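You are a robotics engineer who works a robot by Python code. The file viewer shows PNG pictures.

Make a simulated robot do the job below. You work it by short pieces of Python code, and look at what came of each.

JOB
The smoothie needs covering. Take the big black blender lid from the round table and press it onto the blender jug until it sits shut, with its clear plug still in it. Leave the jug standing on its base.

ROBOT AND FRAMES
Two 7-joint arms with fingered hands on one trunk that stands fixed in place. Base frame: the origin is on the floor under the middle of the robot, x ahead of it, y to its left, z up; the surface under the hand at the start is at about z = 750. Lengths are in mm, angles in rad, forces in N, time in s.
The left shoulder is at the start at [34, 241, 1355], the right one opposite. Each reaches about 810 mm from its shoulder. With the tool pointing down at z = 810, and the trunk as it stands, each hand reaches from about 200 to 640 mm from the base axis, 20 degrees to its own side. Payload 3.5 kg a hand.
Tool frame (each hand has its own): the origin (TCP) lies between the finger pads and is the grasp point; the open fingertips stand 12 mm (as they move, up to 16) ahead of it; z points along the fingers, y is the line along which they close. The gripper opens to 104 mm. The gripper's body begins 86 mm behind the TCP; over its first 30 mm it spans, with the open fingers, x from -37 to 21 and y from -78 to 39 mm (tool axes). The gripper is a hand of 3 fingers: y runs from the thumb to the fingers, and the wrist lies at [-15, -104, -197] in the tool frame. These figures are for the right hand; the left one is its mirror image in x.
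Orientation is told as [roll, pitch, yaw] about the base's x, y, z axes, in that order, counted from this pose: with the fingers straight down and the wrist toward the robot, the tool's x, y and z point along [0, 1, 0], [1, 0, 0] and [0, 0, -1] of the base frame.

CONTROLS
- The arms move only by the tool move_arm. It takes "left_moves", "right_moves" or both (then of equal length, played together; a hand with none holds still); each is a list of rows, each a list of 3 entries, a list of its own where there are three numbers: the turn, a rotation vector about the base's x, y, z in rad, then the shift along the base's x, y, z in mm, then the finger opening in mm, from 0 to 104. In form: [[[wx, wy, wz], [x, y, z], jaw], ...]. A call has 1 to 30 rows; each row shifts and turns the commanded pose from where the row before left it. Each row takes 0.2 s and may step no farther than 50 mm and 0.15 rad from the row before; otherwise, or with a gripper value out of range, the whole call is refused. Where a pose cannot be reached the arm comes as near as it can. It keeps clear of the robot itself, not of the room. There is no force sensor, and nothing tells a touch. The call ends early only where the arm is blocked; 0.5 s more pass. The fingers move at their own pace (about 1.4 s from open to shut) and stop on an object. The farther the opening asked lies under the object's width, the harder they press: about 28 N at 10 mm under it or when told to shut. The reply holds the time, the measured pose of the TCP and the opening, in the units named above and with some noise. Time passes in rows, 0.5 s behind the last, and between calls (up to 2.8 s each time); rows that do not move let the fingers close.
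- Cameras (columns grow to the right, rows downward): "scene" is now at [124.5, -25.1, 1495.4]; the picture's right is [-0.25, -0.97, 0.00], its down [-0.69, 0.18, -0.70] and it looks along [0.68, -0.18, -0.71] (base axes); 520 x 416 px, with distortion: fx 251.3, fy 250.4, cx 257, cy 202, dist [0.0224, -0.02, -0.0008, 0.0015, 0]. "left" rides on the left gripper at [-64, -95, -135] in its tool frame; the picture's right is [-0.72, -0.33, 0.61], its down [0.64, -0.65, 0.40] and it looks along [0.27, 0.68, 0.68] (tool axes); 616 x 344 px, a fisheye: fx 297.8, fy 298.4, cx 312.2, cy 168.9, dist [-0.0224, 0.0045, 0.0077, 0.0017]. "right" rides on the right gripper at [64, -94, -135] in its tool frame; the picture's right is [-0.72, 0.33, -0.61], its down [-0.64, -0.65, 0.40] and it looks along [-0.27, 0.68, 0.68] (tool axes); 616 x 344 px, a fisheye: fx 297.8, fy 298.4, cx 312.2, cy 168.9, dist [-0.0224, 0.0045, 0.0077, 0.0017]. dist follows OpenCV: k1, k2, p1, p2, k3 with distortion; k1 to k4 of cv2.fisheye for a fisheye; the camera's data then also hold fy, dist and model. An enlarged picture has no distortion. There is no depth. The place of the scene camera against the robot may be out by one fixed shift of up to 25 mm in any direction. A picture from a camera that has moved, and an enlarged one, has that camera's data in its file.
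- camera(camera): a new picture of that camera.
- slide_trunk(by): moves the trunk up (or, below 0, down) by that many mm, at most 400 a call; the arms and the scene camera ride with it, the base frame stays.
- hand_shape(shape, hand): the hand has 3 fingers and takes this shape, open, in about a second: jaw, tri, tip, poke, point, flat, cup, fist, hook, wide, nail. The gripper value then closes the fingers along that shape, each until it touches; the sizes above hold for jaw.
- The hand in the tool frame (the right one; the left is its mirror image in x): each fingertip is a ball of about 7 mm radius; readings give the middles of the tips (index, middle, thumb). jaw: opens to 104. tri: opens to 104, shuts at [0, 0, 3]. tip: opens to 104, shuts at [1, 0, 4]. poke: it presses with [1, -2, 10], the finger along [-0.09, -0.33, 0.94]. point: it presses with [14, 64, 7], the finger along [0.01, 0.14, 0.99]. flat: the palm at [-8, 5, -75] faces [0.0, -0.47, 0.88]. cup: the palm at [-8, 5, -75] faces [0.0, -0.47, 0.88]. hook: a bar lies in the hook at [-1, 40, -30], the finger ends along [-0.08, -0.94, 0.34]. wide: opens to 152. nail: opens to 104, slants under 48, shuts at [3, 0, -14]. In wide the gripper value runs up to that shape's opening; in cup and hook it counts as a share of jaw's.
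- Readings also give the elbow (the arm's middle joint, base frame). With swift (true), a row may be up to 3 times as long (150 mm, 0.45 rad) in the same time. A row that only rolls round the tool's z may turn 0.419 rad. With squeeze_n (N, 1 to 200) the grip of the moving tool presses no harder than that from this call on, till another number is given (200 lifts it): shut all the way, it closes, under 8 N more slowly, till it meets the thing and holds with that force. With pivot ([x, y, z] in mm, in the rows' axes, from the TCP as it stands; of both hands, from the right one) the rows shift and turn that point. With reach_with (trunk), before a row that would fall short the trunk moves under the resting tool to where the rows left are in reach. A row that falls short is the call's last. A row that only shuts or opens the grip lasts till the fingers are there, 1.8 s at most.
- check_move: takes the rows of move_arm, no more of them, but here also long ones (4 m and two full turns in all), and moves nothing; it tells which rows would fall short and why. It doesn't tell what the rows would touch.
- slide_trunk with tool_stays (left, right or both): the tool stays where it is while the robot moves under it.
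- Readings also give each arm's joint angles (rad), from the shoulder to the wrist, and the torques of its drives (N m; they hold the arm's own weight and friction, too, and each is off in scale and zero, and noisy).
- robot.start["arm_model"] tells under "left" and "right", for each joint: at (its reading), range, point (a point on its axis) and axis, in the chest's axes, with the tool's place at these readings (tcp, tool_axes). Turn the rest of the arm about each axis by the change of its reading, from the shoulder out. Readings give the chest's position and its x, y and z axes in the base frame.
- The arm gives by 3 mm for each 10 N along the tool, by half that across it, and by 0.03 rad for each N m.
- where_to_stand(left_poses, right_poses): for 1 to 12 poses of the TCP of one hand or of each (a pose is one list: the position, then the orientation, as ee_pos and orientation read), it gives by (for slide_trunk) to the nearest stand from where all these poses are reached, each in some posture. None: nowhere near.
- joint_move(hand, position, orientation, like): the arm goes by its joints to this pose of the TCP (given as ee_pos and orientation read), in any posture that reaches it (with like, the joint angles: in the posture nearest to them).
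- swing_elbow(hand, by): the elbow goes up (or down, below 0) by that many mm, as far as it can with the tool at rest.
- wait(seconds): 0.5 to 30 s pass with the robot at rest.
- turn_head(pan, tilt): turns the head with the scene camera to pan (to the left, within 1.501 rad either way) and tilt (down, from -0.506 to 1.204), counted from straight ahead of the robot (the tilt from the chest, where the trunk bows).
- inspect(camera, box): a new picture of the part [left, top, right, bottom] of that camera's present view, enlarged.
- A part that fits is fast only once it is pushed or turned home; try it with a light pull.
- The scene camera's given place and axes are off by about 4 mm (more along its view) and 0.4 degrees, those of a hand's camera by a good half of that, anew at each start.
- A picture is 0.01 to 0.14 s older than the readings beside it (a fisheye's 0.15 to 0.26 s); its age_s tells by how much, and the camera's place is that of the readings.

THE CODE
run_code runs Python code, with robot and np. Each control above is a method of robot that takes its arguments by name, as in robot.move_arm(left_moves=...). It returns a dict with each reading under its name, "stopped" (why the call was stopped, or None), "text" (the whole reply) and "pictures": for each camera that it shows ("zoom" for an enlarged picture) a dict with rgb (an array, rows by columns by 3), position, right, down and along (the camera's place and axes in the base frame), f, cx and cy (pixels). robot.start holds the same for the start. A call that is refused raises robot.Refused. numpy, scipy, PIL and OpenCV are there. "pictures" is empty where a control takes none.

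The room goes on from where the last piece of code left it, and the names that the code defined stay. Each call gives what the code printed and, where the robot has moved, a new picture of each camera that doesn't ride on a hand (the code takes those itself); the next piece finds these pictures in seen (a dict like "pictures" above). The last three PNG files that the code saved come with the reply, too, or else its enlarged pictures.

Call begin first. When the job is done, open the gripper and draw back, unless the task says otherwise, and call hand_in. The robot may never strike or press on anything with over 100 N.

Request:
begin()

```text
The code runs in /workdir/runs/start0.
t: 0.0
left_ee_pos: [553.3, 95.0, 1265.7]
left_orientation: [0.0, 0.001, 0.0]
left_width: 103.5
left_shape: jaw
left_fingertips: [[-6.5, 57.7, 3.8], [11.2, 58.9, 4.4], [0.1, -58.8, 1.6]]
left_joint angles: [1.185, 0.058, -0.506, 1.59, 0.309, -1.995, 0.562]
left_joint torques: [13.19, -2.42, 2.24, 3.83, -0.61, 0.59, -0.12]
left_elbow: [319.6, 242.8, 1254.0]
right_ee_pos: [412.1, -389.3, 1363.9]
right_orientation: [0.002, 0.001, -0.001]
right_width: 103.6
right_shape: jaw
right_fingertips: [[6.0, 57.8, 2.7], [-11.6, 59.3, 4.2], [-0.2, -58.9, 3.4]]
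right_joint angles: [1.272, 1.098, -0.321, 1.922, 1.288, -1.988, 0.503]
right_joint torques: [9.25, 3.0, 4.12, 0.26, -0.27, 0.6, 0.09]
right_elbow: [181.6, -501.4, 1333.2]
trunk travel left (down, up): [-450.0, 304.0]
chest position: [15.3, -0.4, 1356.2]
chest axes: [[0.9992, 0.0004, -0.039], [-0.0004, 1.0, 0.0], [0.039, 0.0, 0.9992]]
head pan, tilt: [-0.257, 0.791]
at 0 s; pictures: scene
```

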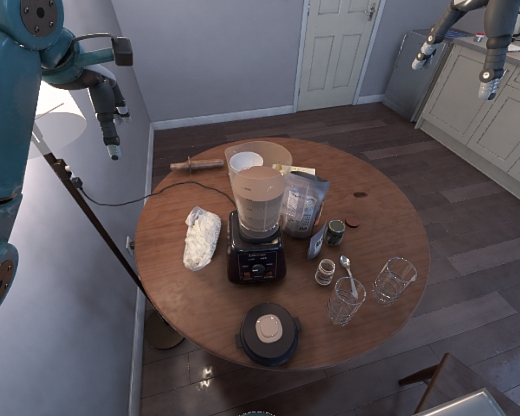

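```python
from PIL import Image
import cv2
print(robot.start.keys())
print(robot.start['arm_model'])
def save(p,name,scale=1):
    im=Image.fromarray(np.asarray(p['rgb']).astype(np.uint8))
    if scale!=1: im=im.resize((int(im.width*scale),int(im.height*scale)),Image.LANCZOS)
    im.save(name)
def info(p): return {k:(np.round(v,4).tolist() if isinstance(v,(list,np.ndarray)) else v) for k,v in p.items() if k!='rgb'}
print(info(robot.start['pictures']['scene']))
r=robot.inspect(camera='scene',box=[220,290,320,380]); z1=r['pictures']['zoom']; save(z1,'lid.png'); print(info(z1), z1['rgb'].shape)
r=robot.inspect(camera='scene',box=[190,125,350,295]); z2=r['pictures']['zoom']; save(z2,'jug.png'); print(info(z2), z2['rgb'].shape)
r=robot.inspect(camera='scene',box=[215,130,305,205]); z3=r['pictures']['zoom']; save(z3,'jugtop.png'); print(info(z3), z3['rgb'].shape)
```

```text
dict_keys(['stopped', 'text', 't', 'left_ee_pos', 'left_orientation', 'left_width', 'left_shape', 'left_fingertips', 'left_joint angles', 'left_joint torques', 'left_elbow', 'right_ee_pos', 'right_orientation', 'right_width', 'right_shape', 'right_fingertips', 'right_joint angles', 'right_joint torques', 'right_elbow', 'trunk travel left (down, up)', 'chest position', 'chest axes', 'head pan, tilt', 'pictures', 'arm_model'])
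{'left': {'at': [1.1849, 0.05777, -0.50667, 1.59069, 0.30875, -1.99561, 0.56217], 'range': [[-1.15192, 2.96706], [-0.40143, 2.56563], [-2.56563, 2.56563], [0.03491, 2.51327], [-2.86234, 2.86234], [-2.00713, 2.00713], [-3.00197, 3.00197]], 'point': [[20.0, 173.5, 0.0], [20.0, 240.5, 0.0], [103.7, 245.7, -34.0], [309.2, 244.0, -90.3], [365.9, 202.1, -28.8], [429.6, 110.2, 124.0], [464.4, 110.2, 81.4]], 'axis': [[0.0, -1.0, 0.0], [0.3763, 0.0, 0.9265], [-0.9249, -0.0577, 0.3757], [-0.1359, -0.8729, -0.4685], [-0.3365, 0.4854, -0.8069], [-0.4126, -0.8463, -0.3371], [-0.6325, -0.0002, 0.7746]], 'slides': [False, False, False, False, False, False, False], 'tcp': [541.7, 95.2, -69.1], 'tool_axes': [[-0.0003, 1.0, -0.0001], [0.9992, 0.0003, 0.039], [0.039, 0.0, -0.9992]]}, 'right': {'at': [1.27235, 1.09711, -0.32097, 1.92161, 1.28823, -1.98776, 0.50335], 'range': [[-1.15192, 2.96706], [-0.40143, 2.56563], [-2.56563, 2.56563], [0.03491, 2.51327], [-2.86234, 2.86234], [-2.00713, 2.00713], [-3.00197, 3.00197]], 'point': [[20.0, -173.5, 0.0], [20.0, -240.5, 0.0], [59.5, -321.0, -12.1], [167.2, -504.8, -16.8], [216.9, -488.1, 60.8], [285.8, -404.6, 216.1], [320.6, -404.5, 173.5]], 'axis': [[0.0, -1.0, 0.0], [-0.294, 0.0, -0.9558], [0.4361, -0.8899, -0.1342], [-0.7143, -0.4329, 0.5499], [0.3642, 0.441, 0.8203], [0.3748, -0.8757, 0.3044], [0.6321, 0.0011, -0.7749]], 'slides': [False, False, False, False, False, False, False], 'tcp': [397.7, -389.3, 23.0], 'tool_axes': [[-0.0012, 1.0, 0.0005], [0.9993, 0.0012, 0.0384], [0.0384, 0.0005, -0.9993]]}}
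{'position': [124.5, -25.1, 1495.4], 'right': [-0.253, -0.9675, 0.0], 'down': [-0.6876, 0.1798, -0.7035], 'along': [0.6806, -0.178, -0.7107], 'f': 251.3, 'cx': 257.0, 'cy': 202.0, 'fy': 250.4, 'dist': [0.0224, -0.02, -0.0008, 0.0015, 0.0], 'model': 'radial', 'age_s': 0.042}
{'position': [124.5, -25.1, 1495.4], 'right': [-0.253, -0.9675, 0.0], 'down': [-0.6876, 0.1798, -0.7035], 'along': [0.6806, -0.178, -0.7107], 'f': 1166.6, 'cx': 200.3, 'cy': -408.6, 'age_s': 0.042} (417, 520, 3)
{'position': [124.5, -25.1, 1495.4], 'right': [-0.253, -0.9675, 0.0], 'down': [-0.6876, 0.1798, -0.7035], 'along': [0.6806, -0.178, -0.7107], 'f': 616.1, 'cx': 228.4, 'cy': 188.8, 'age_s': 0.042} (417, 520, 3)
{'position': [124.5, -25.1, 1495.4], 'right': [-0.253, -0.9675, 0.0], 'down': [-0.6876, 0.1798, -0.7035], 'along': [0.6806, -0.178, -0.7107], 'f': 1397.0, 'cx': 243.4, 'cy': 400.4, 'age_s': 0.042} (417, 520, 3)
at 0 s; pictures: lid.png, jug.png, jugtop.png
```

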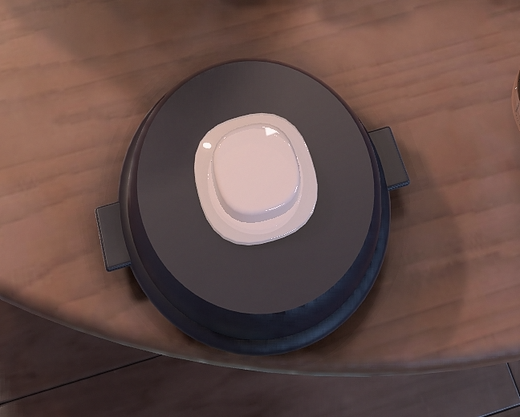

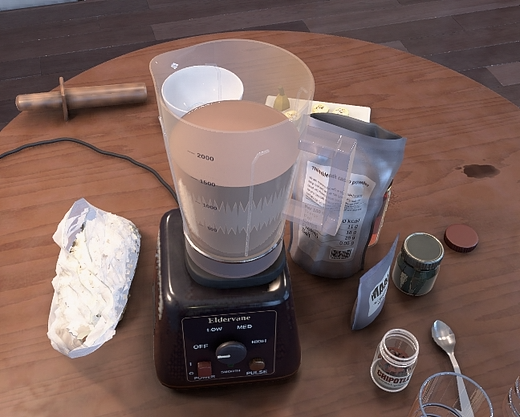

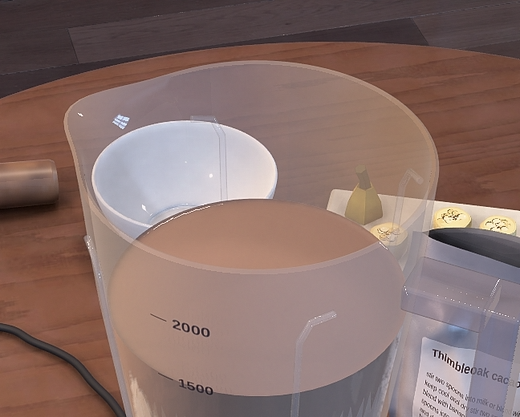

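```python
rl=robot.camera(camera='left')['pictures']['left']; save(rl,'l.png',1.5); print(info(rl))
rr=robot.camera(camera='right')['pictures']['right']; save(rr,'r.png',1.5); print(info(rr))
s0=robot.start['pictures']['scene']; save(s0,'s.png',2)
```

```text
{'position': [458.6, 31.3, 1401.6], 'right': [-0.3252, -0.7199, -0.6132], 'down': [-0.653, 0.64, -0.405], 'along': [0.684, 0.2687, -0.6782], 'f': 297.8, 'cx': 312.2, 'cy': 168.9, 'fy': 298.4, 'dist': [-0.0224, 0.0045, 0.0077, 0.0017], 'model': 'fisheye', 'age_s': 0.203}
{'position': [318.3, -326.6, 1499.3], 'right': [0.3266, -0.7196, 0.6128], 'down': [-0.6529, -0.6407, -0.4043], 'along': [0.6834, -0.268, -0.679], 'f': 297.8, 'cx': 312.2, 'cy': 168.9, 'fy': 298.4, 'dist': [-0.0224, 0.0045, 0.0077, 0.0017], 'model': 'fisheye', 'age_s': 0.183}
at 0 s; pictures: l.png, r.png, s.png
```

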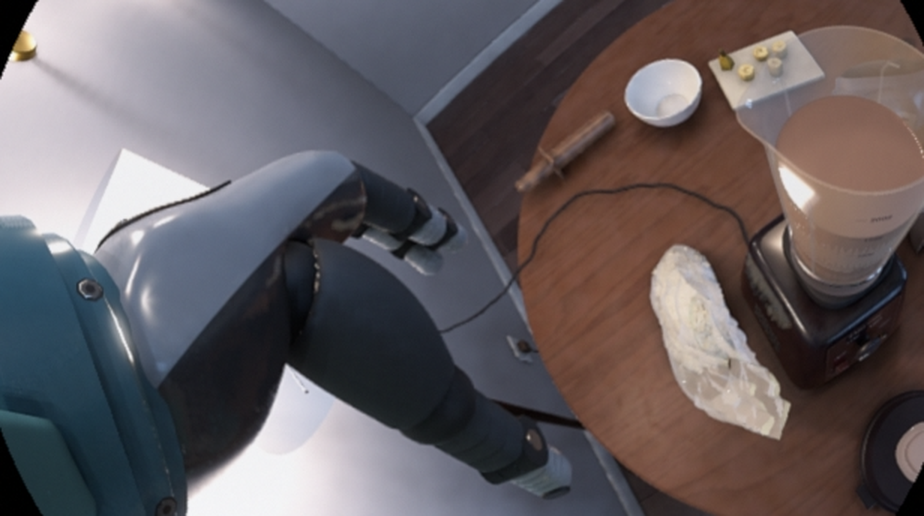

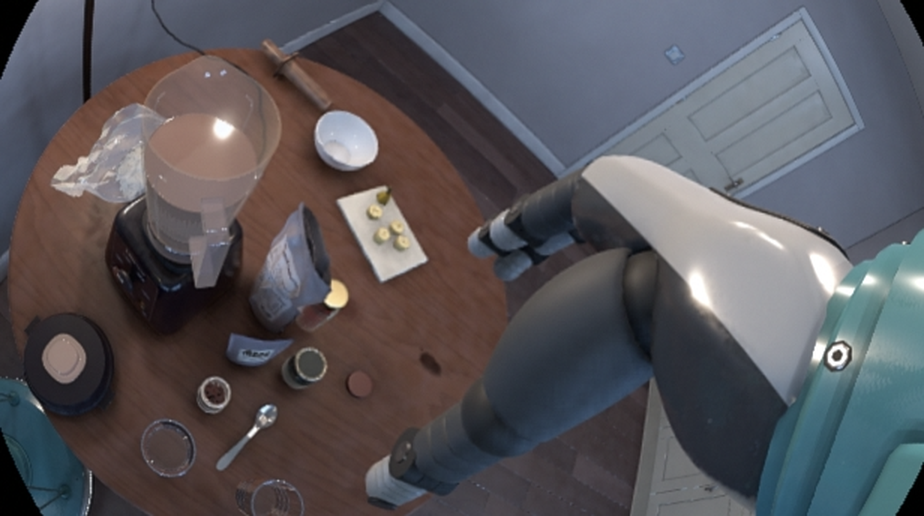

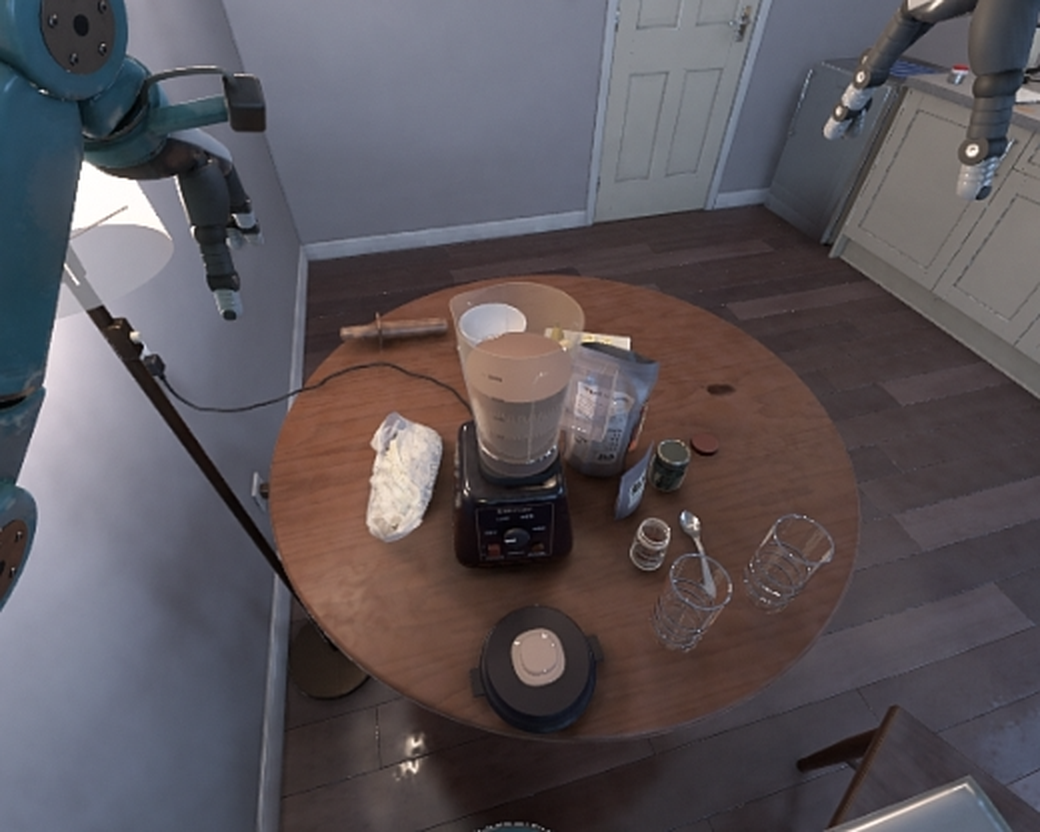

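```python
r=robot.inspect(camera='right',box=[5,195,95,290]); zr1=r['pictures']['zoom']; save(zr1,'a.png',1.5); print(info(zr1), zr1['rgb'].shape)
r=robot.inspect(camera='right',box=[70,25,210,200]); zr2=r['pictures']['zoom']; save(zr2,'b.png',1.5); print(info(zr2), zr2['rgb'].shape)
r=robot.inspect(camera='left',box=[470,5,616,210]); zl2=r['pictures']['zoom']; save(zl2,'c.png',1.5); print(info(zl2), zl2['rgb'].shape)
```

```text
{'position': [318.3, -326.6, 1499.3], 'right': [0.3266, -0.7196, 0.6128], 'down': [-0.6529, -0.6407, -0.4043], 'along': [0.6834, -0.268, -0.679], 'f': 635.1, 'cx': 1193.5, 'cy': 38.4, 'age_s': 0.183} (616, 616, 3)
{'position': [318.3, -326.6, 1499.3], 'right': [0.3266, -0.7196, 0.6128], 'down': [-0.6529, -0.6407, -0.4043], 'along': [0.6834, -0.268, -0.679], 'f': 717.4, 'cx': 872.6, 'cy': 516.5, 'age_s': 0.183} (616, 616, 3)
{'position': [458.6, 31.3, 1401.6], 'right': [-0.3252, -0.7199, -0.6132], 'down': [-0.653, 0.64, -0.405], 'along': [0.684, 0.2687, -0.6782], 'f': 259.9, 'cx': 58.5, 'cy': 557.1, 'age_s': 0.203} (616, 616, 3)
at 0 s; pictures: a.png, b.png, c.png
```

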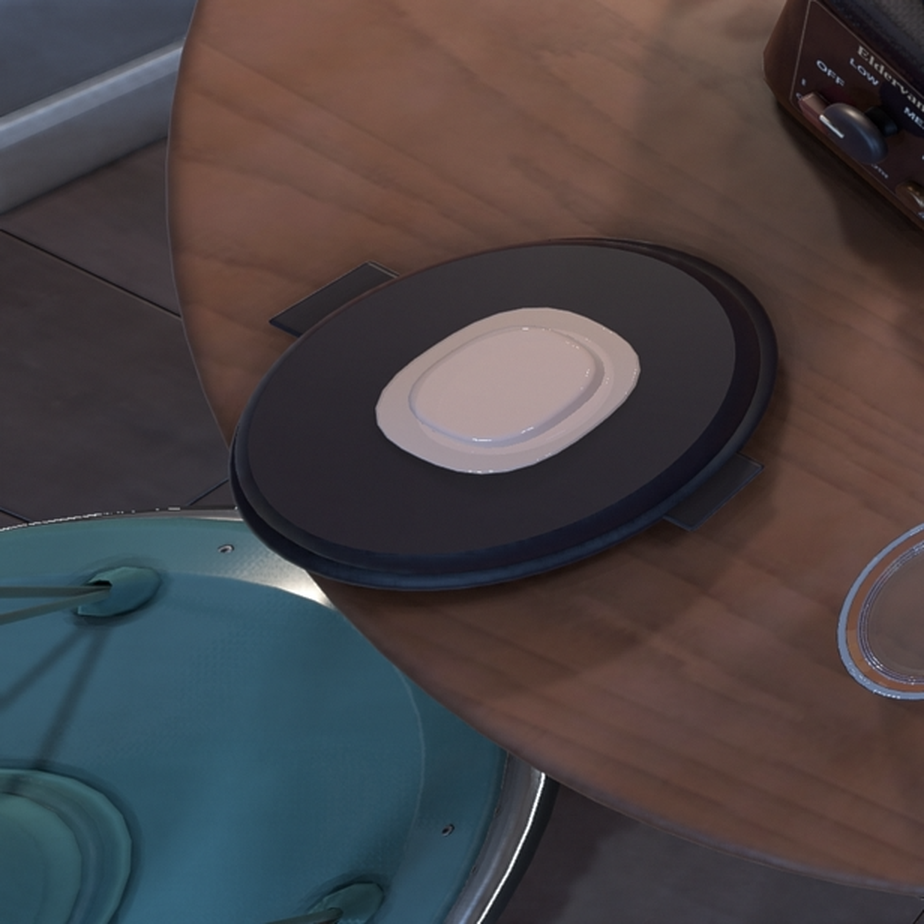

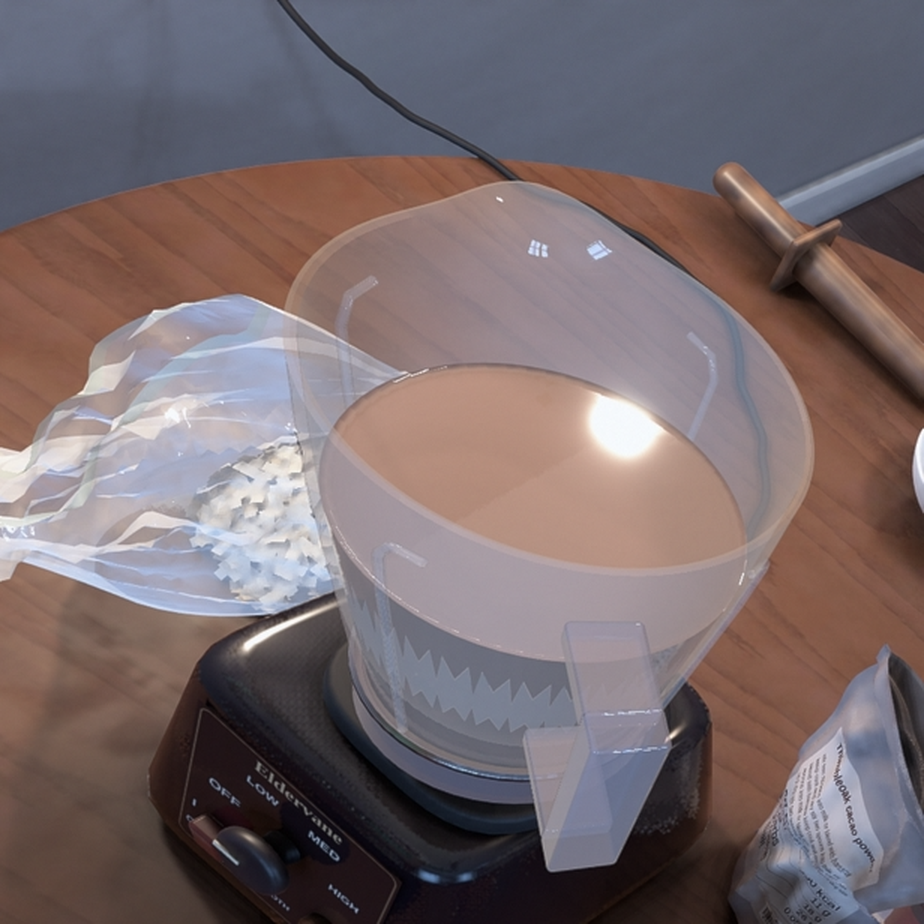

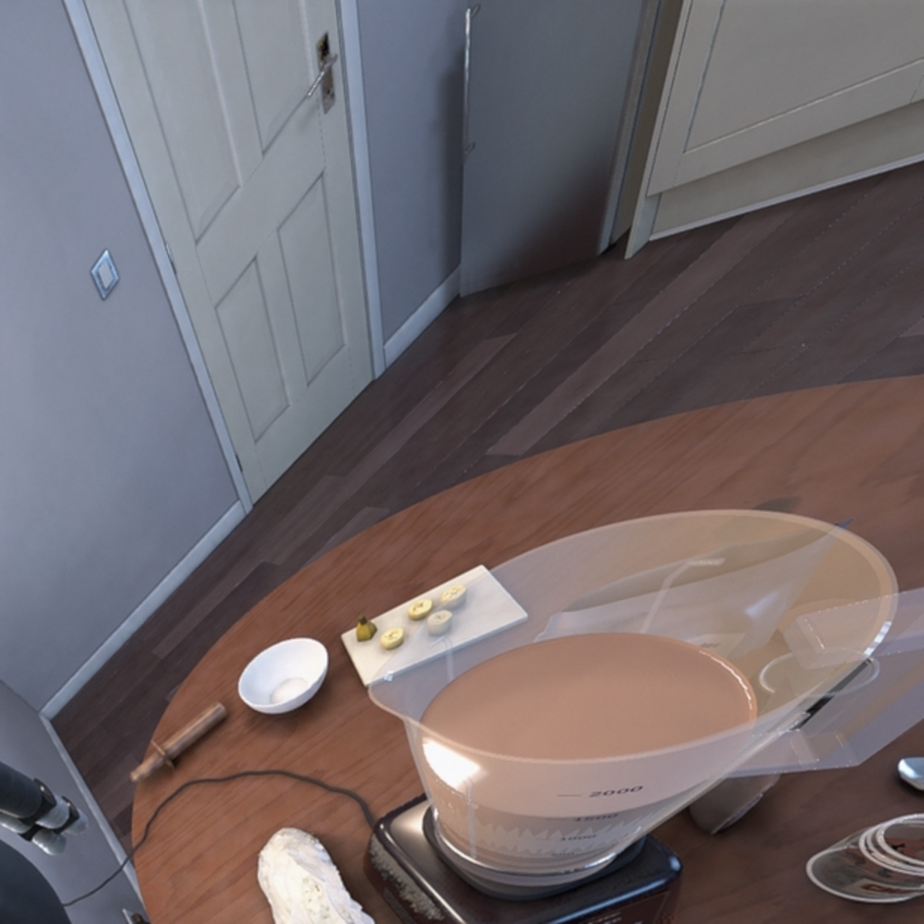

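```python
from scipy.optimize import least_squares
from scipy.spatial.transform import Rotation as Rot
def camR(p): return np.array([p['right'],p['down'],p['along']],float).T
def Kof(p): return np.array([[p['f'],0,p['cx']],[0,p.get('fy',p['f']),p['cy']],[0,0,1.]])
def ray(p,uv,s=1):
    uv=(np.atleast_2d(np.array(uv,float))+0.5)/s-0.5
    K=Kof(p); m=p.get('model')
    if m=='fisheye': n=cv2.fisheye.undistortPoints(uv.reshape(-1,1,2),K,np.array(p['dist'])).reshape(-1,2)
    elif m=='radial': n=cv2.undistortPoints(uv.reshape(-1,1,2),K,np.array(p['dist'])).reshape(-1,2)
    else: n=(uv-[p['cx'],p['cy']])/p['f']
    d=np.c_[n,np.ones(len(n))]@camR(p).T
    return d/np.linalg.norm(d,axis=1,keepdims=True)
def proj(p,X,s=1):
    X=(np.atleast_2d(np.array(X,float))-p['position'])@camR(p)
    K=Kof(p); m=p.get('model')
    if m=='fisheye': uv=cv2.fisheye.projectPoints(X.reshape(-1,1,3),np.zeros(3),np.zeros(3),K,np.array(p['dist']))[0].reshape(-1,2)
    elif m=='radial': uv=cv2.projectPoints(X.reshape(-1,1,3),np.zeros(3),np.zeros(3),K,np.array(p['dist']))[0].reshape(-1,2)
    else: uv=X[:,:2]/X[:,2:]*p['f']+[p['cx'],p['cy']]
    return (uv+0.5)*s-0.5
def onz(p,uv,z,s=1):
    d=ray(p,uv,s); o=np.array(p['position'])
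    return o+d*((z-o[2])/d[:,2])[:,None]
def tri(obs):
    A=np.zeros((3,3));b=np.zeros(3);L=[]
    for p,uv,s in obs:
        d=ray(p,uv,s)[0];o=np.array(p['position']);M=np.eye(3)-np.outer(d,d);A+=M;b+=M@o;L.append((M,o))
    X=np.linalg.solve(A,b)
    return X.round(1),[round(float(np.linalg.norm(M@(X-o))),1) for M,o in L]
def circ(P):
    A=np.c_[2*P[:,:2],np.ones(len(P))];c=np.linalg.lstsq(A,(P[:,:2]**2).sum(1),rcond=None)[0]
    r=np.sqrt(c[2]+c[0]**2+c[1]**2);e=np.linalg.norm(P[:,:2]-c[:2],axis=1)-r
    return np.round([c[0],c[1],r,e.std()],1)
jr=[(286,310),(300,270),(287,335),(400,490),(500,545),(600,571),(680,572),(750,548),(795,505),(813,450),(800,395),(770,345)]
jl=[(560,540),(650,515),(720,510),(800,516),(860,540),(895,585),(887,637),(680,752),(580,766),(500,759)]
js=[(240,61),(300,64),(360,80),(410,108),(438,160),(425,205),(380,243),(310,268),(240,274),(170,260),(120,234)]
for z in [1100,1120,1140,1160,1180]:
    print(z,circ(onz(zr2,jr,z,1.5)),circ(onz(zl2,jl,z,1.5)),circ(onz(z3,js,z)))
lr=[(248,455),(275,385),(340,315),(440,265),(560,244),(660,262),(720,305),(735,360),(700,435),(620,500),(520,545),(420,558),(320,540),(265,500)]
ls=[(137,180),(148,130),(185,85),(250,61),(310,78),(355,120),(375,190),(360,255),(320,297),(260,314),(200,295),(155,248)]
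for z in [760,780,800,820]:
    print(z,circ(onz(zr1,lr,z,1.5)),circ(onz(z1,ls,z)))
print(tri([(zr1,(270,321),1.5),(z1,(107,271),1)]),tri([(zr1,(369,262),1.5),(z1,(96,208),1)]),tri([(zr1,(762,466),1.5),(z1,(390,127),1)]),tri([(zr1,(692,530),1.5),(z1,(410,182),1)]))
```

```text
1100 [ 614.2 -136.8   84.8    0.7] [ 604.9 -202.5   91.2    0.7] [ 660.8 -172.4   86.3    0.7]
1120 [ 599.3 -146.3   80.5    0.7] [ 595.2 -187.    85.1    0.7] [ 633.7 -164.9   81.9    0.7]
1140 [ 584.5 -155.8   76.3    0.6] [ 585.5 -171.5   79.1    0.6] [ 6.066e+02 -1.575e+02  7.760e+01  6.000e-01]
1160 [ 569.7 -165.3   72.     0.6] [ 575.8 -156.    73.     0.6] [ 579.4 -150.    73.2    0.6]
1180 [ 554.9 -174.8   67.8    0.6] [ 5.661e+02 -1.405e+02  6.700e+01  5.000e-01] [ 5.523e+02 -1.426e+02  6.880e+01  5.000e-01]
760 [ 326.9 -114.7   69.6    0.8] [ 347.2 -117.6   70.     0.5]
780 [ 326.7 -120.4   67.7    0.8] [ 341.1 -115.    68.1    0.4]
800 [ 326.4 -126.1   65.8    0.7] [ 335.  -112.5   66.2    0.4]
820 [ 326.2 -131.9   63.9    0.7] [ 329.  -110.    64.3    0.4]
(array([316.4, -26.4, 756.4]), [7.2, 7.2]) (array([349.1, -27. , 758.8]), [7.6, 7.6]) (array([ 348.7, -208.3,  761.1]), [6.8, 6.8]) (array([ 316.3, -208.7,  760.6]), [7.1, 7.1])
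at 0 s; pictures: none, as the robot has not moved
```

```python
R0=np.array([[0,1,0],[1,0,0],[0,0,-1.]]).T
def Rof(o): return Rot.from_euler('xyz',o).as_matrix()@R0
def oof(R): return Rot.from_matrix(R@R0.T).as_euler('xyz')
S=dict(robot.start)
def upd(r,show=True):
    for k,v in r.items():
        if k not in('pictures','text'): S[k]=v
    if r.get('stopped'): print('STOPPED',r['stopped']); print(r['text'])
    return r
def st(h): print(h,'t',S['t'],'pos',S[h+'_ee_pos'],'ori',S[h+'_orientation'],'w',S[h+'_width'],'elbow',S[h+'_elbow'],'q',S[h+'_joint angles'],'chest',S['chest position'])
def rows_to(h,pos,o,jaw,step=35,rs=0.1,p0=None,o0=None):
    p0=np.array(S[h+'_ee_pos'] if p0 is None else p0,float);o0=S[h+'_orientation'] if o0 is None else o0
    d=np.array(pos,float)-p0; w=Rot.from_matrix(Rof(o)@Rof(o0).T).as_rotvec()
    n=int(max(1,np.ceil(np.linalg.norm(d)/step),np.ceil(np.linalg.norm(w)/rs)))
    return [[(w/n).tolist(),(d/n).tolist(),jaw] for _ in range(n)]
def mv(h,rows,**k):
    for i in range(0,len(rows),30):
        r=upd(robot.move_arm(**{h+'_moves':rows[i:i+30]},**k))
        if r.get('stopped'): break
    st(h); return r
def go(h,pos,o,jaw,step=35,rs=0.1,**k): return mv(h,rows_to(h,pos,o,jaw,step,rs),**k)
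def chk(h,pos,o,jaw=104,**k):
    r=robot.check_move(**{h+'_moves':rows_to(h,pos,o,jaw,45,0.14,**k)}); print(r['text'][:700])
for o in [[-1.0,0,0],[-1.2,0,0.3],[-0.6,-0.5,-0.5]]:
    for p in [[300,110,830]]:
        print(o,p,robot.where_to_stand(left_poses=[p+o])['text'][:300]); chk('left',p,o)
print(robot.where_to_stand(right_poses=[[327,-122,770,0,0,0],[327,-122,1230,0,0,0],[579,-162,1230,0,0,0],[579,-162,1150,0,0,0]])['text'])
```

```text
[-1.0, 0, 0] [300, 110, 830] by: 0.0
every row is in reach
left fingertips at the last pose, as now bent (base frame): [[357.0, 104.0, 834.0], [358.0, 112.0, 819.0], [240.0, 108.0, 829.0]]
[-1.2, 0, 0.3] [300, 110, 830] by: -100.0
every row is in reach
left fingertips at the last pose, as now bent (base frame): [[356.0, 122.0, 835.0], [356.0, 127.0, 818.0], [244.0, 90.0, 829.0]]
[-0.6, -0.5, -0.5] [300, 110, 830] by: -100.0
every row is in reach
left fingertips at the last pose, as now bent (base frame): [[341.0, 80.0, 859.0], [352.0, 89.0, 850.0], [254.0, 133.0, 800.0]]
by: -100.0
at 0 s; pictures: scene
```

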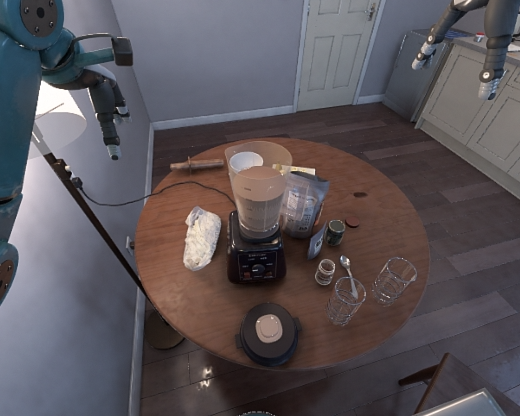

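```python
go('left',[400,110,1050],[-0.5,0,0],104)
def cam(c,name=None,s=1.5):
    p=robot.camera(camera=c)['pictures'][c]
    if name: save(p,name,s)
    return p
def zoom(c,box,name=None,s=1.5):
    p=robot.inspect(camera=c,box=[int(b) for b in box])['pictures']['zoom']
    if name: save(p,name,s)
    return p
pl=cam('left','l.png'); print(info(pl))
```

```text
left t 2.1 pos [398.6, 110.7, 1051.6] ori [-0.501, -0.004, 0.002] w 103.5 elbow [99.3, 371.3, 1089.4] q [0.173, 0.485, -0.4, 2.283, 0.475, -1.342, 0.88] chest [15.3, -0.4, 1356.6]
{'position': [303.7, 118.4, 1200.8], 'right': [-0.3228, -0.9257, -0.1968], 'down': [-0.6515, 0.3682, -0.6633], 'along': [0.6865, -0.0859, -0.722], 'f': 297.8, 'cx': 312.2, 'cy': 168.9, 'fy': 298.4, 'dist': [-0.0224, 0.0045, 0.0077, 0.0017], 'model': 'fisheye', 'age_s': 0.199}
at 2 s; pictures: scene, l.png
```

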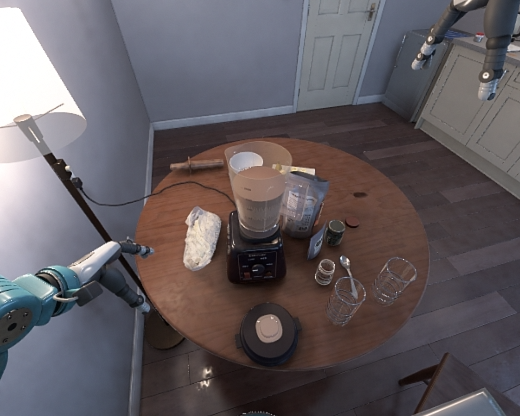

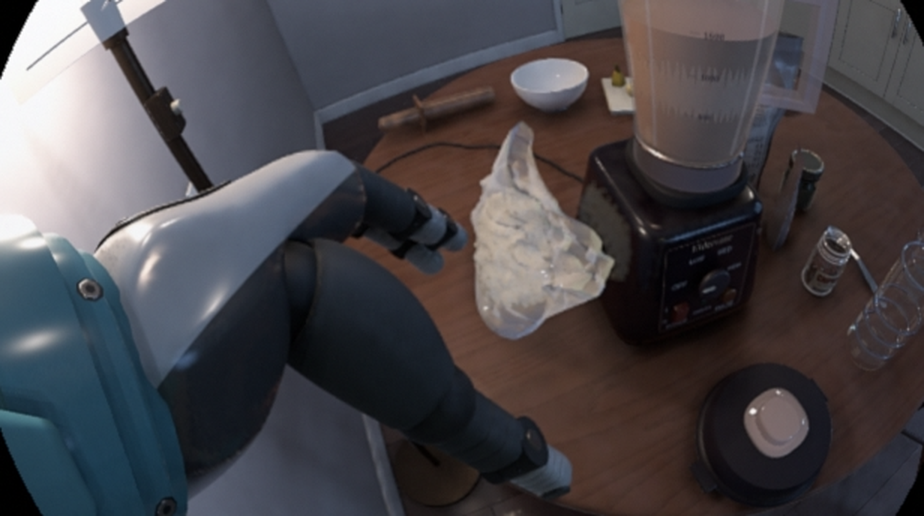

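```python
zl3=zoom('left',[455,232,565,342],'a.png')
go('left',[320,100,900],[-0.9,0,0],104)
go('left',[300,90,830],[-1.2,0,0],104)
pl=cam('left','l.png'); print(info(pl))
c=proj(pl,[327,-122,775])[0]; print(c)
zl4=zoom('left',[c[0]-80,c[1]-80,c[0]+80,c[1]+80],'b.png')
```

```text
left t 3.9 pos [319.4, 97.4, 897.9] ori [-0.903, 0.002, 0.001] w 103.6 elbow [-1.8, 406.6, 1105.1] q [-0.204, 0.639, -0.539, 1.862, 0.944, -0.304, 0.513] chest [12.9, -1.3, 1356.5]
STOPPED stopped in row 1 (left hand): the arm was blocked; the commanded pose is now the measured one
t: 4.7
left_ee_pos: [318.1, 95.9, 896.6]
left_orientation: [-0.906, 0.004, -0.004]
left_width: 103.6
left_shape: jaw
left_fingertips: [[-6.5, 57.7, 3.8], [11.2, 58.9, 4.4], [0.1, -58.8, 1.6]]
left_joint angles: [-0.202, 0.641, -0.553, 1.855, 0.955, -0.291, 0.504]
left_joint torques: [3.12, 4.5, 1.49, 6.21, -0.18, 0.73, -0.15]
left_elbow: [-2.1, 406.3, 1108.8]
right_ee_pos: [412.1, -392.4, 1363.0]
right_orientation: [0.004, 0.001, -0.001]
right_width: 103.6
right_shape: jaw
right_fingertips: [[6.0, 57.8, 2.7], [-11.6, 59.3, 4.2], [-0.2, -58.9, 3.4]]
right_joint angles: [1.271, 1.098, -0.321, 1.922, 1.288, -1.986, 0.503]
right_joint torques: [8.83, 3.78, 3.93, 0.14, -0.26, 0.59, 0.09]
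right_elbow: [180.1, -503.0, 1333.1]
left joints allow a turn about the tool's z of: [0.0, -1.396]
trunk travel left (down, up): [-451.0, 304.0]
chest position: [14.6, -1.6, 1356.7]
chest axes: [[0.9992, 0.0001, -0.0388], [0.0, 1.0, 0.0018], [0.0388, -0.0018, 0.9992]]
head pan, tilt: [-0.257, 0.791]
stopped in row 1 (left hand): the arm was blocked; the commanded pose is now the measured one
left t 4.7 pos [318.1, 95.9, 896.6] ori [-0.906, 0.004, -0.004] w 103.6 elbow [-2.1, 406.3, 1108.8] q [-0.202, 0.641, -0.553, 1.855, 0.955, -0.291, 0.504] chest [14.6, -1.6, 1356.7]
{'position': [224.2, 163.6, 1030.8], 'right': [-0.3279, -0.9253, 0.1906], 'down': [-0.6556, 0.0776, -0.7512], 'along': [0.6802, -0.3712, -0.6321], 'f': 297.8, 'cx': 312.2, 'cy': 168.9, 'fy': 298.4, 'dist': [-0.0224, 0.0045, 0.0077, 0.0017], 'model': 'fisheye', 'age_s': 0.212}
[454.92684924 249.60917332]
at 5 s; pictures: scene, a.png, l.png, b.png
```

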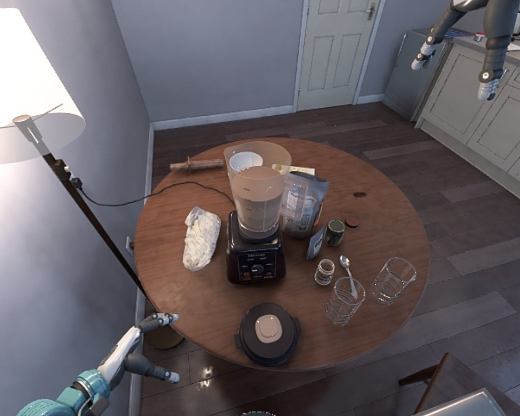

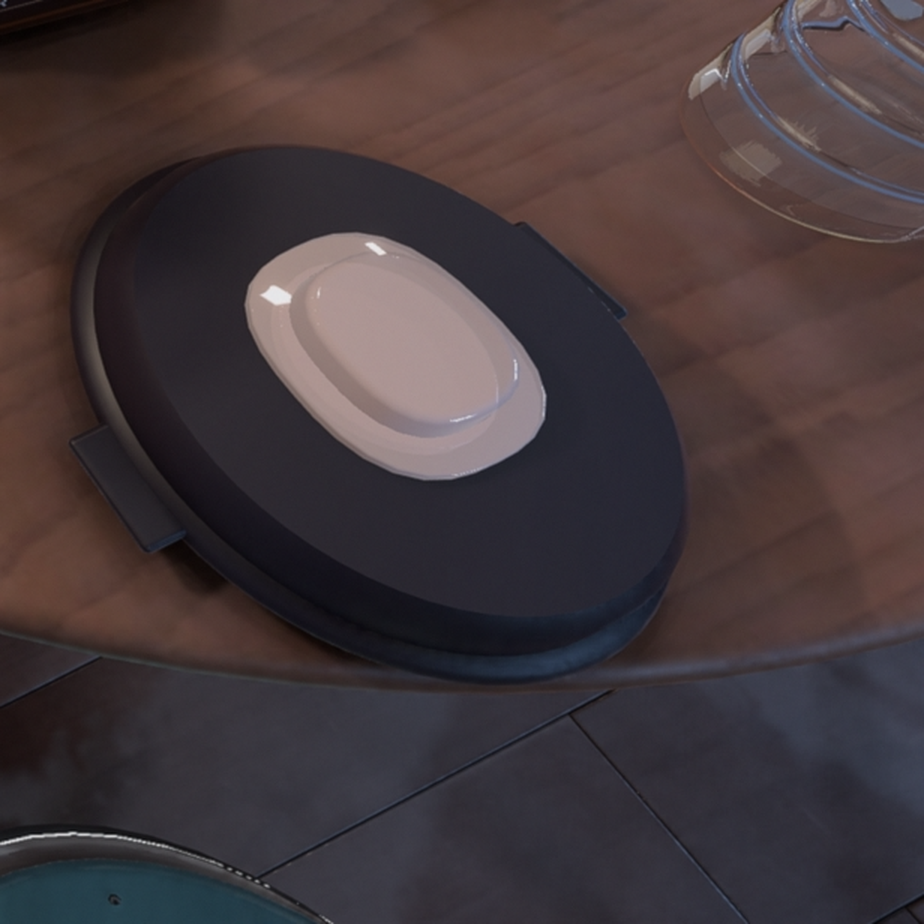

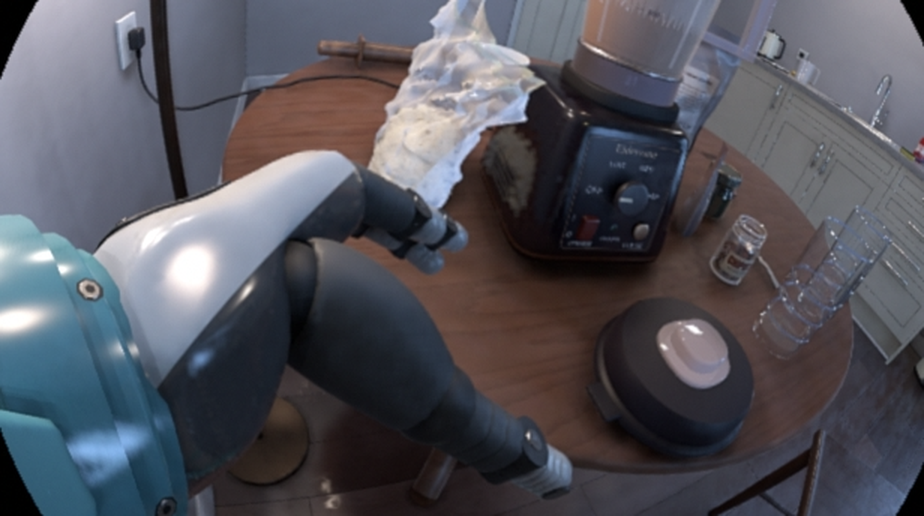

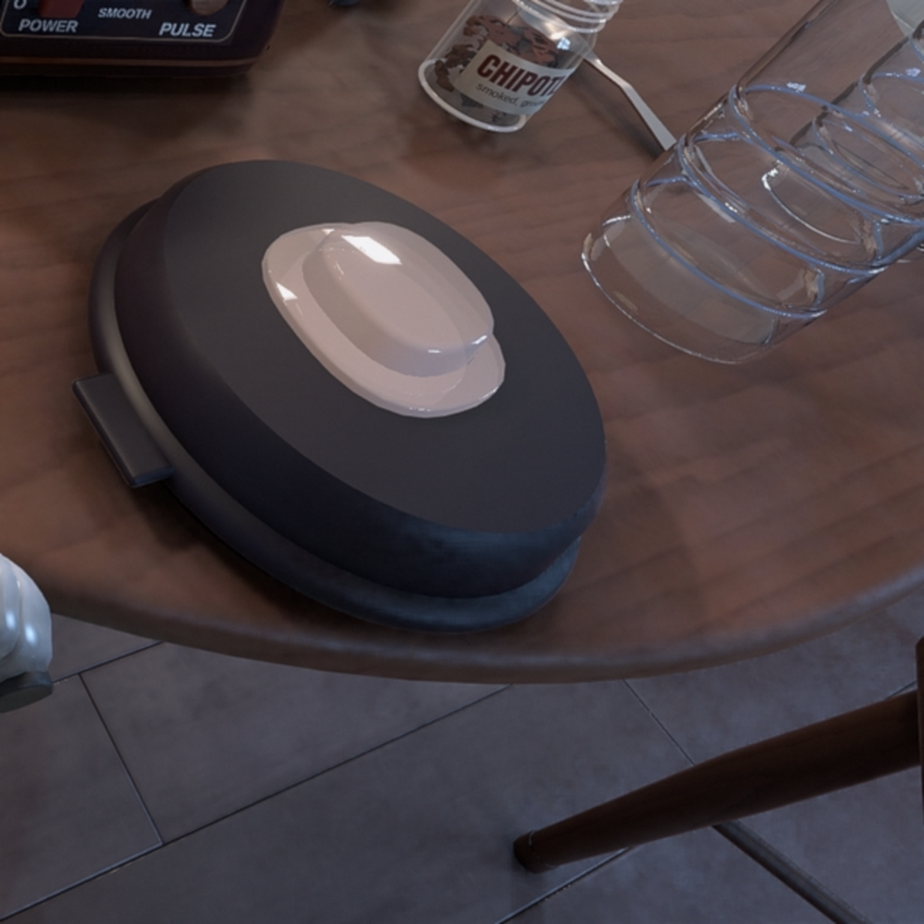

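```python
pl4=pl
go('left',[335,70,930],[-0.55,0,0],104)
print(S['left_joint torques'],S['chest axes'])
s1=seen['scene']
print(onz(s1,[(138,350),(152,130),(134,400)],0))
print(tri([(pl4,(136,38),1.5),(robot.start['pictures']['scene'],(130,243),1)]))
print(tri([(zr1,(270,321),1.5),(zl3,(147,552),1.5),(zl4,(133,488),1.5)]),tri([(zr1,(369,262),1.5),(zl3,(69,441),1.5),(zl4,(73,380),1.5)]))
print(tri([(zr1,(762,466),1.5),(zl3,(522,222),1.5)]),tri([(zr1,(692,530),1.5),(zl3,(627,315),1.5)]))
l3=[(133,300),(150,220),(200,172),(290,147),(400,166),(520,228),(620,320),(680,440),(682,530),(640,590),(540,617),(430,600),(320,555),(220,470),(160,385)]
l4=[(161,260),(180,195),(260,161),(360,180),(460,230),(550,320),(600,420),(600,490),(560,525),(490,532),(400,510),(300,450),(210,365)]
for z in [780,785,790,795,800,805]:
    print(z,circ(onz(zr1,lr,z,1.5)),circ(onz(zl3,l3,z,1.5)),circ(onz(zl4,l4,z,1.5)),circ(onz(z1,ls,z)))
```

```text
left t 5.9 pos [334.7, 72.8, 931.2] ori [-0.557, -0.005, 0.005] w 103.6 elbow [-16.0, 321.5, 1069.0] q [-0.22, 0.309, -0.412, 2.119, 0.255, -0.925, 0.688] chest [13.7, 0.9, 1356.8]
[2.25, -0.41, -0.57, 6.76, -0.29, 0.89, -0.17] [[0.9992, 0.0, -0.0388], [0.0, 1.0, -0.0002], [0.0388, 0.0002, 0.9992]]
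[[ 650.08709861  487.09546824    0.        ]
 [3013.52703053  484.1517756     0.        ]
 [ 433.40729595  492.58918383    0.        ]]
(array([570.9, 243.5, 952.9]), [46.4, 46.4])
(array([312.9, -34. , 764.6]), [2.2, 0.8, 1.7]) (array([345.9, -33.8, 766.5]), [3.3, 0.6, 2.8])
(array([ 345.1, -213.1,  767.1]), [2.1, 2.1]) (array([ 312.2, -213.7,  766.3]), [1.6, 1.6])
780 [ 326.7 -120.4   67.7    0.8] [ 330.9 -132.8   69.3    0.6] [ 339.3 -142.5   71.4    0.9] [ 341.1 -115.    68.1    0.4]
785 [ 326.6 -121.8   67.2    0.7] [ 330.6 -129.8   68.5    0.6] [ 337.  -136.4   70.     0.9] [ 339.6 -114.4   67.6    0.4]
790 [ 326.6 -123.3   66.7    0.7] [ 330.2 -126.8   67.6    0.6] [ 334.7 -130.3   68.6    0.8] [ 338.1 -113.8   67.1    0.4]
795 [ 326.5 -124.7   66.3    0.7] [ 329.9 -123.8   66.8    0.5] [ 332.4 -124.2   67.2    0.8] [ 336.6 -113.2   66.6    0.4]
800 [ 326.4 -126.1   65.8    0.7] [ 329.6 -120.8   66.     0.5] [ 330.1 -118.1   65.7    0.8] [ 335.  -112.5   66.2    0.4]
805 [ 326.4 -127.6   65.3    0.7] [ 329.3 -117.8   65.2    0.5] [ 327.8 -112.    64.3    0.8] [ 333.5 -111.9   65.7    0.4]
at 6 s; pictures: scene
```

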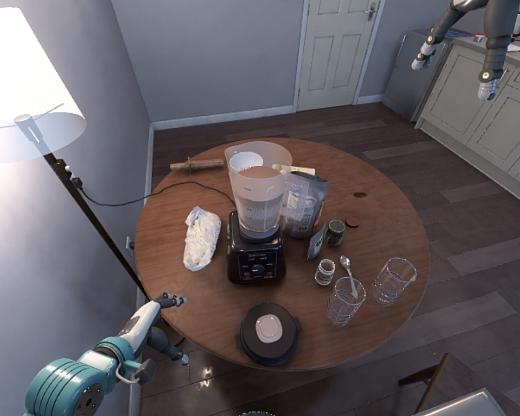

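```python
def overlay(p,circs,name,s=1.5,pts=[]):
    im=cv2.resize(np.asarray(p['rgb']).astype(np.uint8),None,fx=s,fy=s,interpolation=cv2.INTER_CUBIC)
    im=(255*(im/255.)**0.7).astype(np.uint8)
    cols=[(255,0,0),(0,255,0),(0,160,255),(255,255,0),(255,0,255)]
    for i,(x,y,z,r) in enumerate(circs):
        a=np.linspace(0,2*np.pi,90,endpoint=False)
        for u in proj(p,np.c_[x+r*np.cos(a),y+r*np.sin(a),z+0*a],s):
            if abs(u).max()<5000: cv2.circle(im,(int(round(u[0])),int(round(u[1]))),1,cols[i%5],-1)
    for X in pts:
        u=proj(p,X,s)[0]; cv2.drawMarker(im,(int(u[0]),int(u[1])),(255,255,255),cv2.MARKER_CROSS,10,1)
    Image.fromarray(im).save(name)
wf=[(430,597),(500,592),(560,562),(350,577),(270,530),(200,465),(150,395),(120,320),(115,270)]
fo=[(90,320),(95,265),(200,520),(300,588),(400,625),(470,632),(540,610),(578,565)]
for z in [755,760,765,770,775]:
    print(z,circ(onz(zl4,wf,z,1.5)),circ(onz(zl4,fo,z,1.5)))
overlay(zl4,[(332.4,-124.2,795,67),(332.4,-124.2,768,70.5),(332.4,-124.2,763,77)],'a.png')
overlay(zl3,[(330,-124,795,66.8),(330,-124,768,70.5),(330,-124,763,77)],'b.png')
overlay(zr1,[(326.5,-124.7,795,66.3),(326.5,-124.7,768,70.5),(326.5,-124.7,763,77)],'c.png')
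```

```text
755 [ 338.2 -141.8   77.9    0.8] [ 335.  -132.9   81.9    0.9]
760 [ 336.1 -136.3   76.5    0.8] [ 333.  -127.6   80.4    0.8]
765 [ 334.  -130.8   75.1    0.8] [ 331.  -122.2   79.     0.8]
770 [ 332.  -125.2   73.7    0.7] [ 329.  -116.8   77.5    0.8]
775 [ 329.9 -119.7   72.3    0.7] [ 327.  -111.4   76.     0.8]
at 6 s; pictures: a.png, b.png, c.png
```

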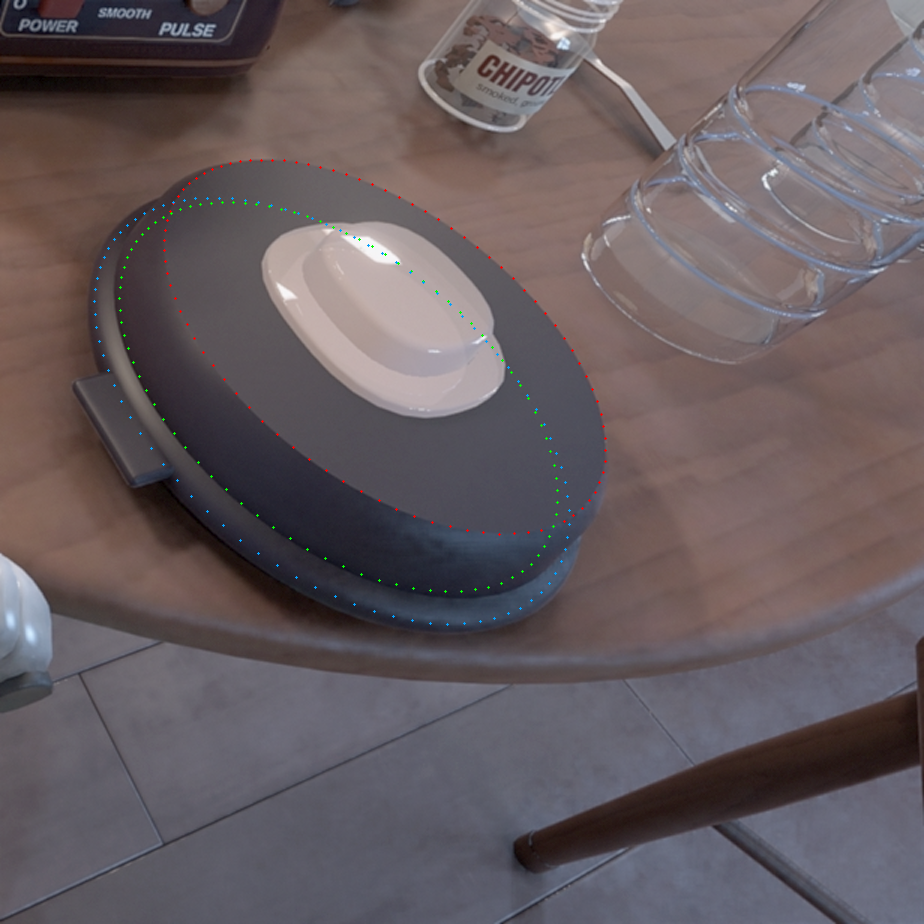

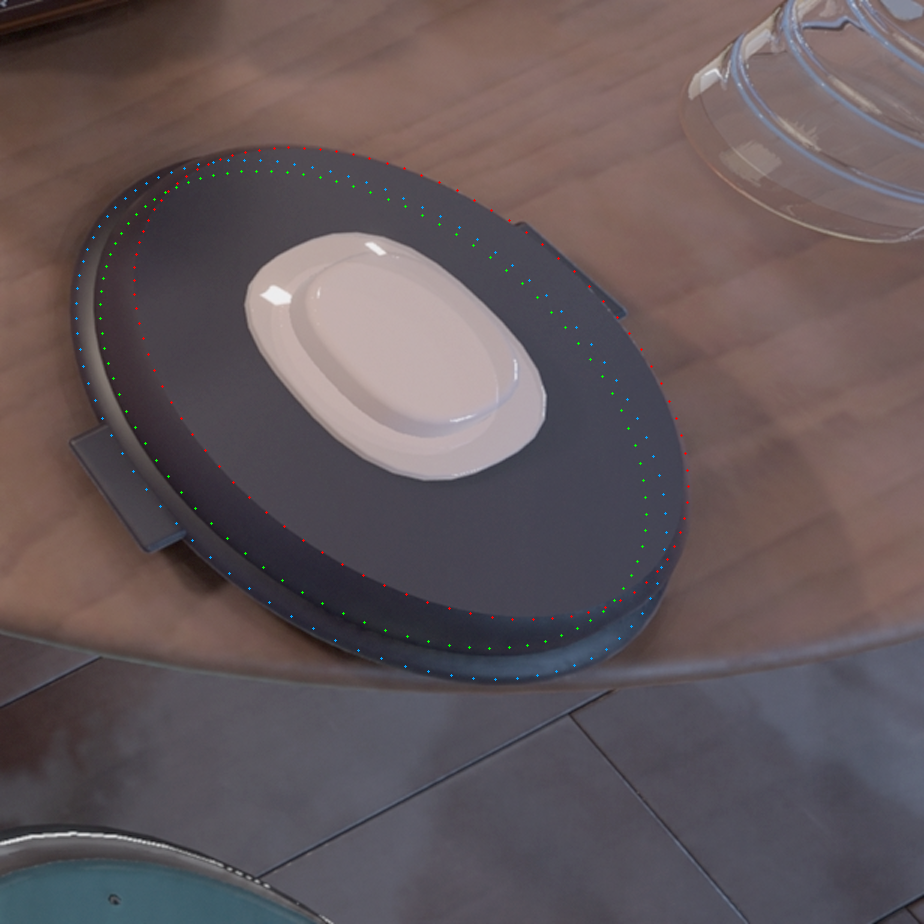

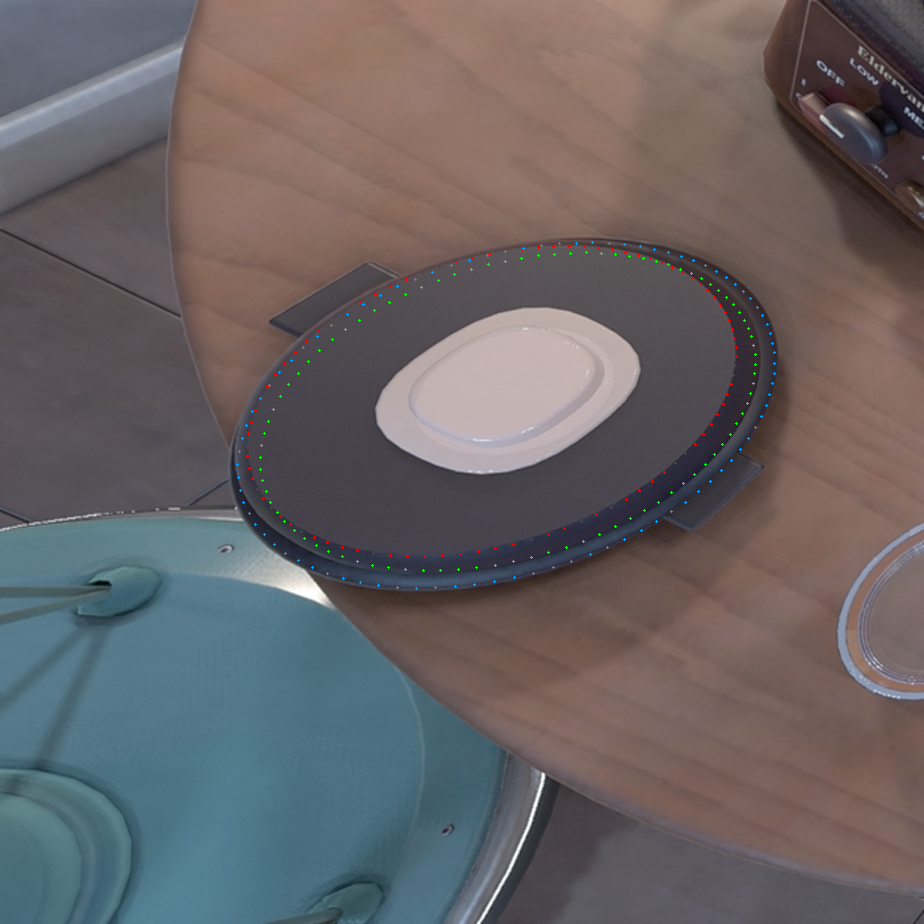

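```python
go('left',[335,105,960],[-0.55,0,0],104)
r=upd(robot.slide_trunk(by=-100)); st('left'); st('right')
r=upd(robot.hand_shape(shape='wide',hand='right')); print(S['right_fingertips'],S['right_width'])
chk('right',[329,-200,1100],[0,0,0],152)
print(robot.check_move(right_moves=rows_to('right',[329,-200,1100],[0,0,0],152)+rows_to('right',[329,-124,900],[0,0,0],152,p0=[329,-200,1100],o0=[0,0,0])+rows_to('right',[329,-124,765],[0,0,0],152,p0=[329,-124,900],o0=[0,0,0]))['text'])
```

```text
left t 6.7 pos [334.4, 103.4, 957.7] ori [-0.548, 0.001, -0.006] w 103.6 elbow [-10.2, 349.2, 1077.0] q [-0.22, 0.405, -0.344, 2.224, 0.36, -1.005, 0.695] chest [13.7, 0.5, 1356.8]
left t 8.4 pos [336.1, 103.6, 859.9] ori [-0.548, 0.001, -0.006] w 103.6 elbow [-14.0, 345.9, 978.6] q [-0.244, 0.387, -0.316, 2.274, 0.344, -1.004, 0.665] chest [31.9, 0.3, 1258.3]
right t 8.4 pos [412.1, -389.7, 1264.6] ori [0.002, 0.001, -0.001] w 103.6 elbow [188.5, -510.6, 1229.7] q [1.288, 1.131, -0.269, 1.979, 1.335, -2.004, 0.534] chest [31.9, 0.3, 1258.3]
[[6.4, 81.6, -13.9], [-11.3, 81.1, -11.8], [-1.2, -83.1, -14.8]] 150.4
right hand would fall short: row 4, 5, 6 (row 4: joint 4 at its end (1 is at the shoulder); short by 12.0 mm and 0.0 rad; the last pose is in reach with the trunk moved by -200.0 mm; with reach_with the robot looks for a place from which the rows are in reach)
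right fingertips at the last pose, as now bent (base frame): [[411.0, -193.0, 1114.0], [410.0, -210.0, 1112.0], [246.0, -201.0, 1114.0]]
right hand would fall short: row 6, 7, 8, 9, 10, 11, 12, 13, 14, 15, 16, 17, 18 (row 6: joint 4 at its end (1 is at the shoulder); short by 34.0 mm and 0.0 rad; another posture of the arm reaches the last pose; with reach_with the robot looks for a place from which the rows are in reach)
right fingertips at the last pose, as now bent (base frame): [[411.0, -117.0, 778.0], [410.0, -134.0, 776.0], [246.0, -124.0, 778.0]]
at 9 s; pictures: scene
```

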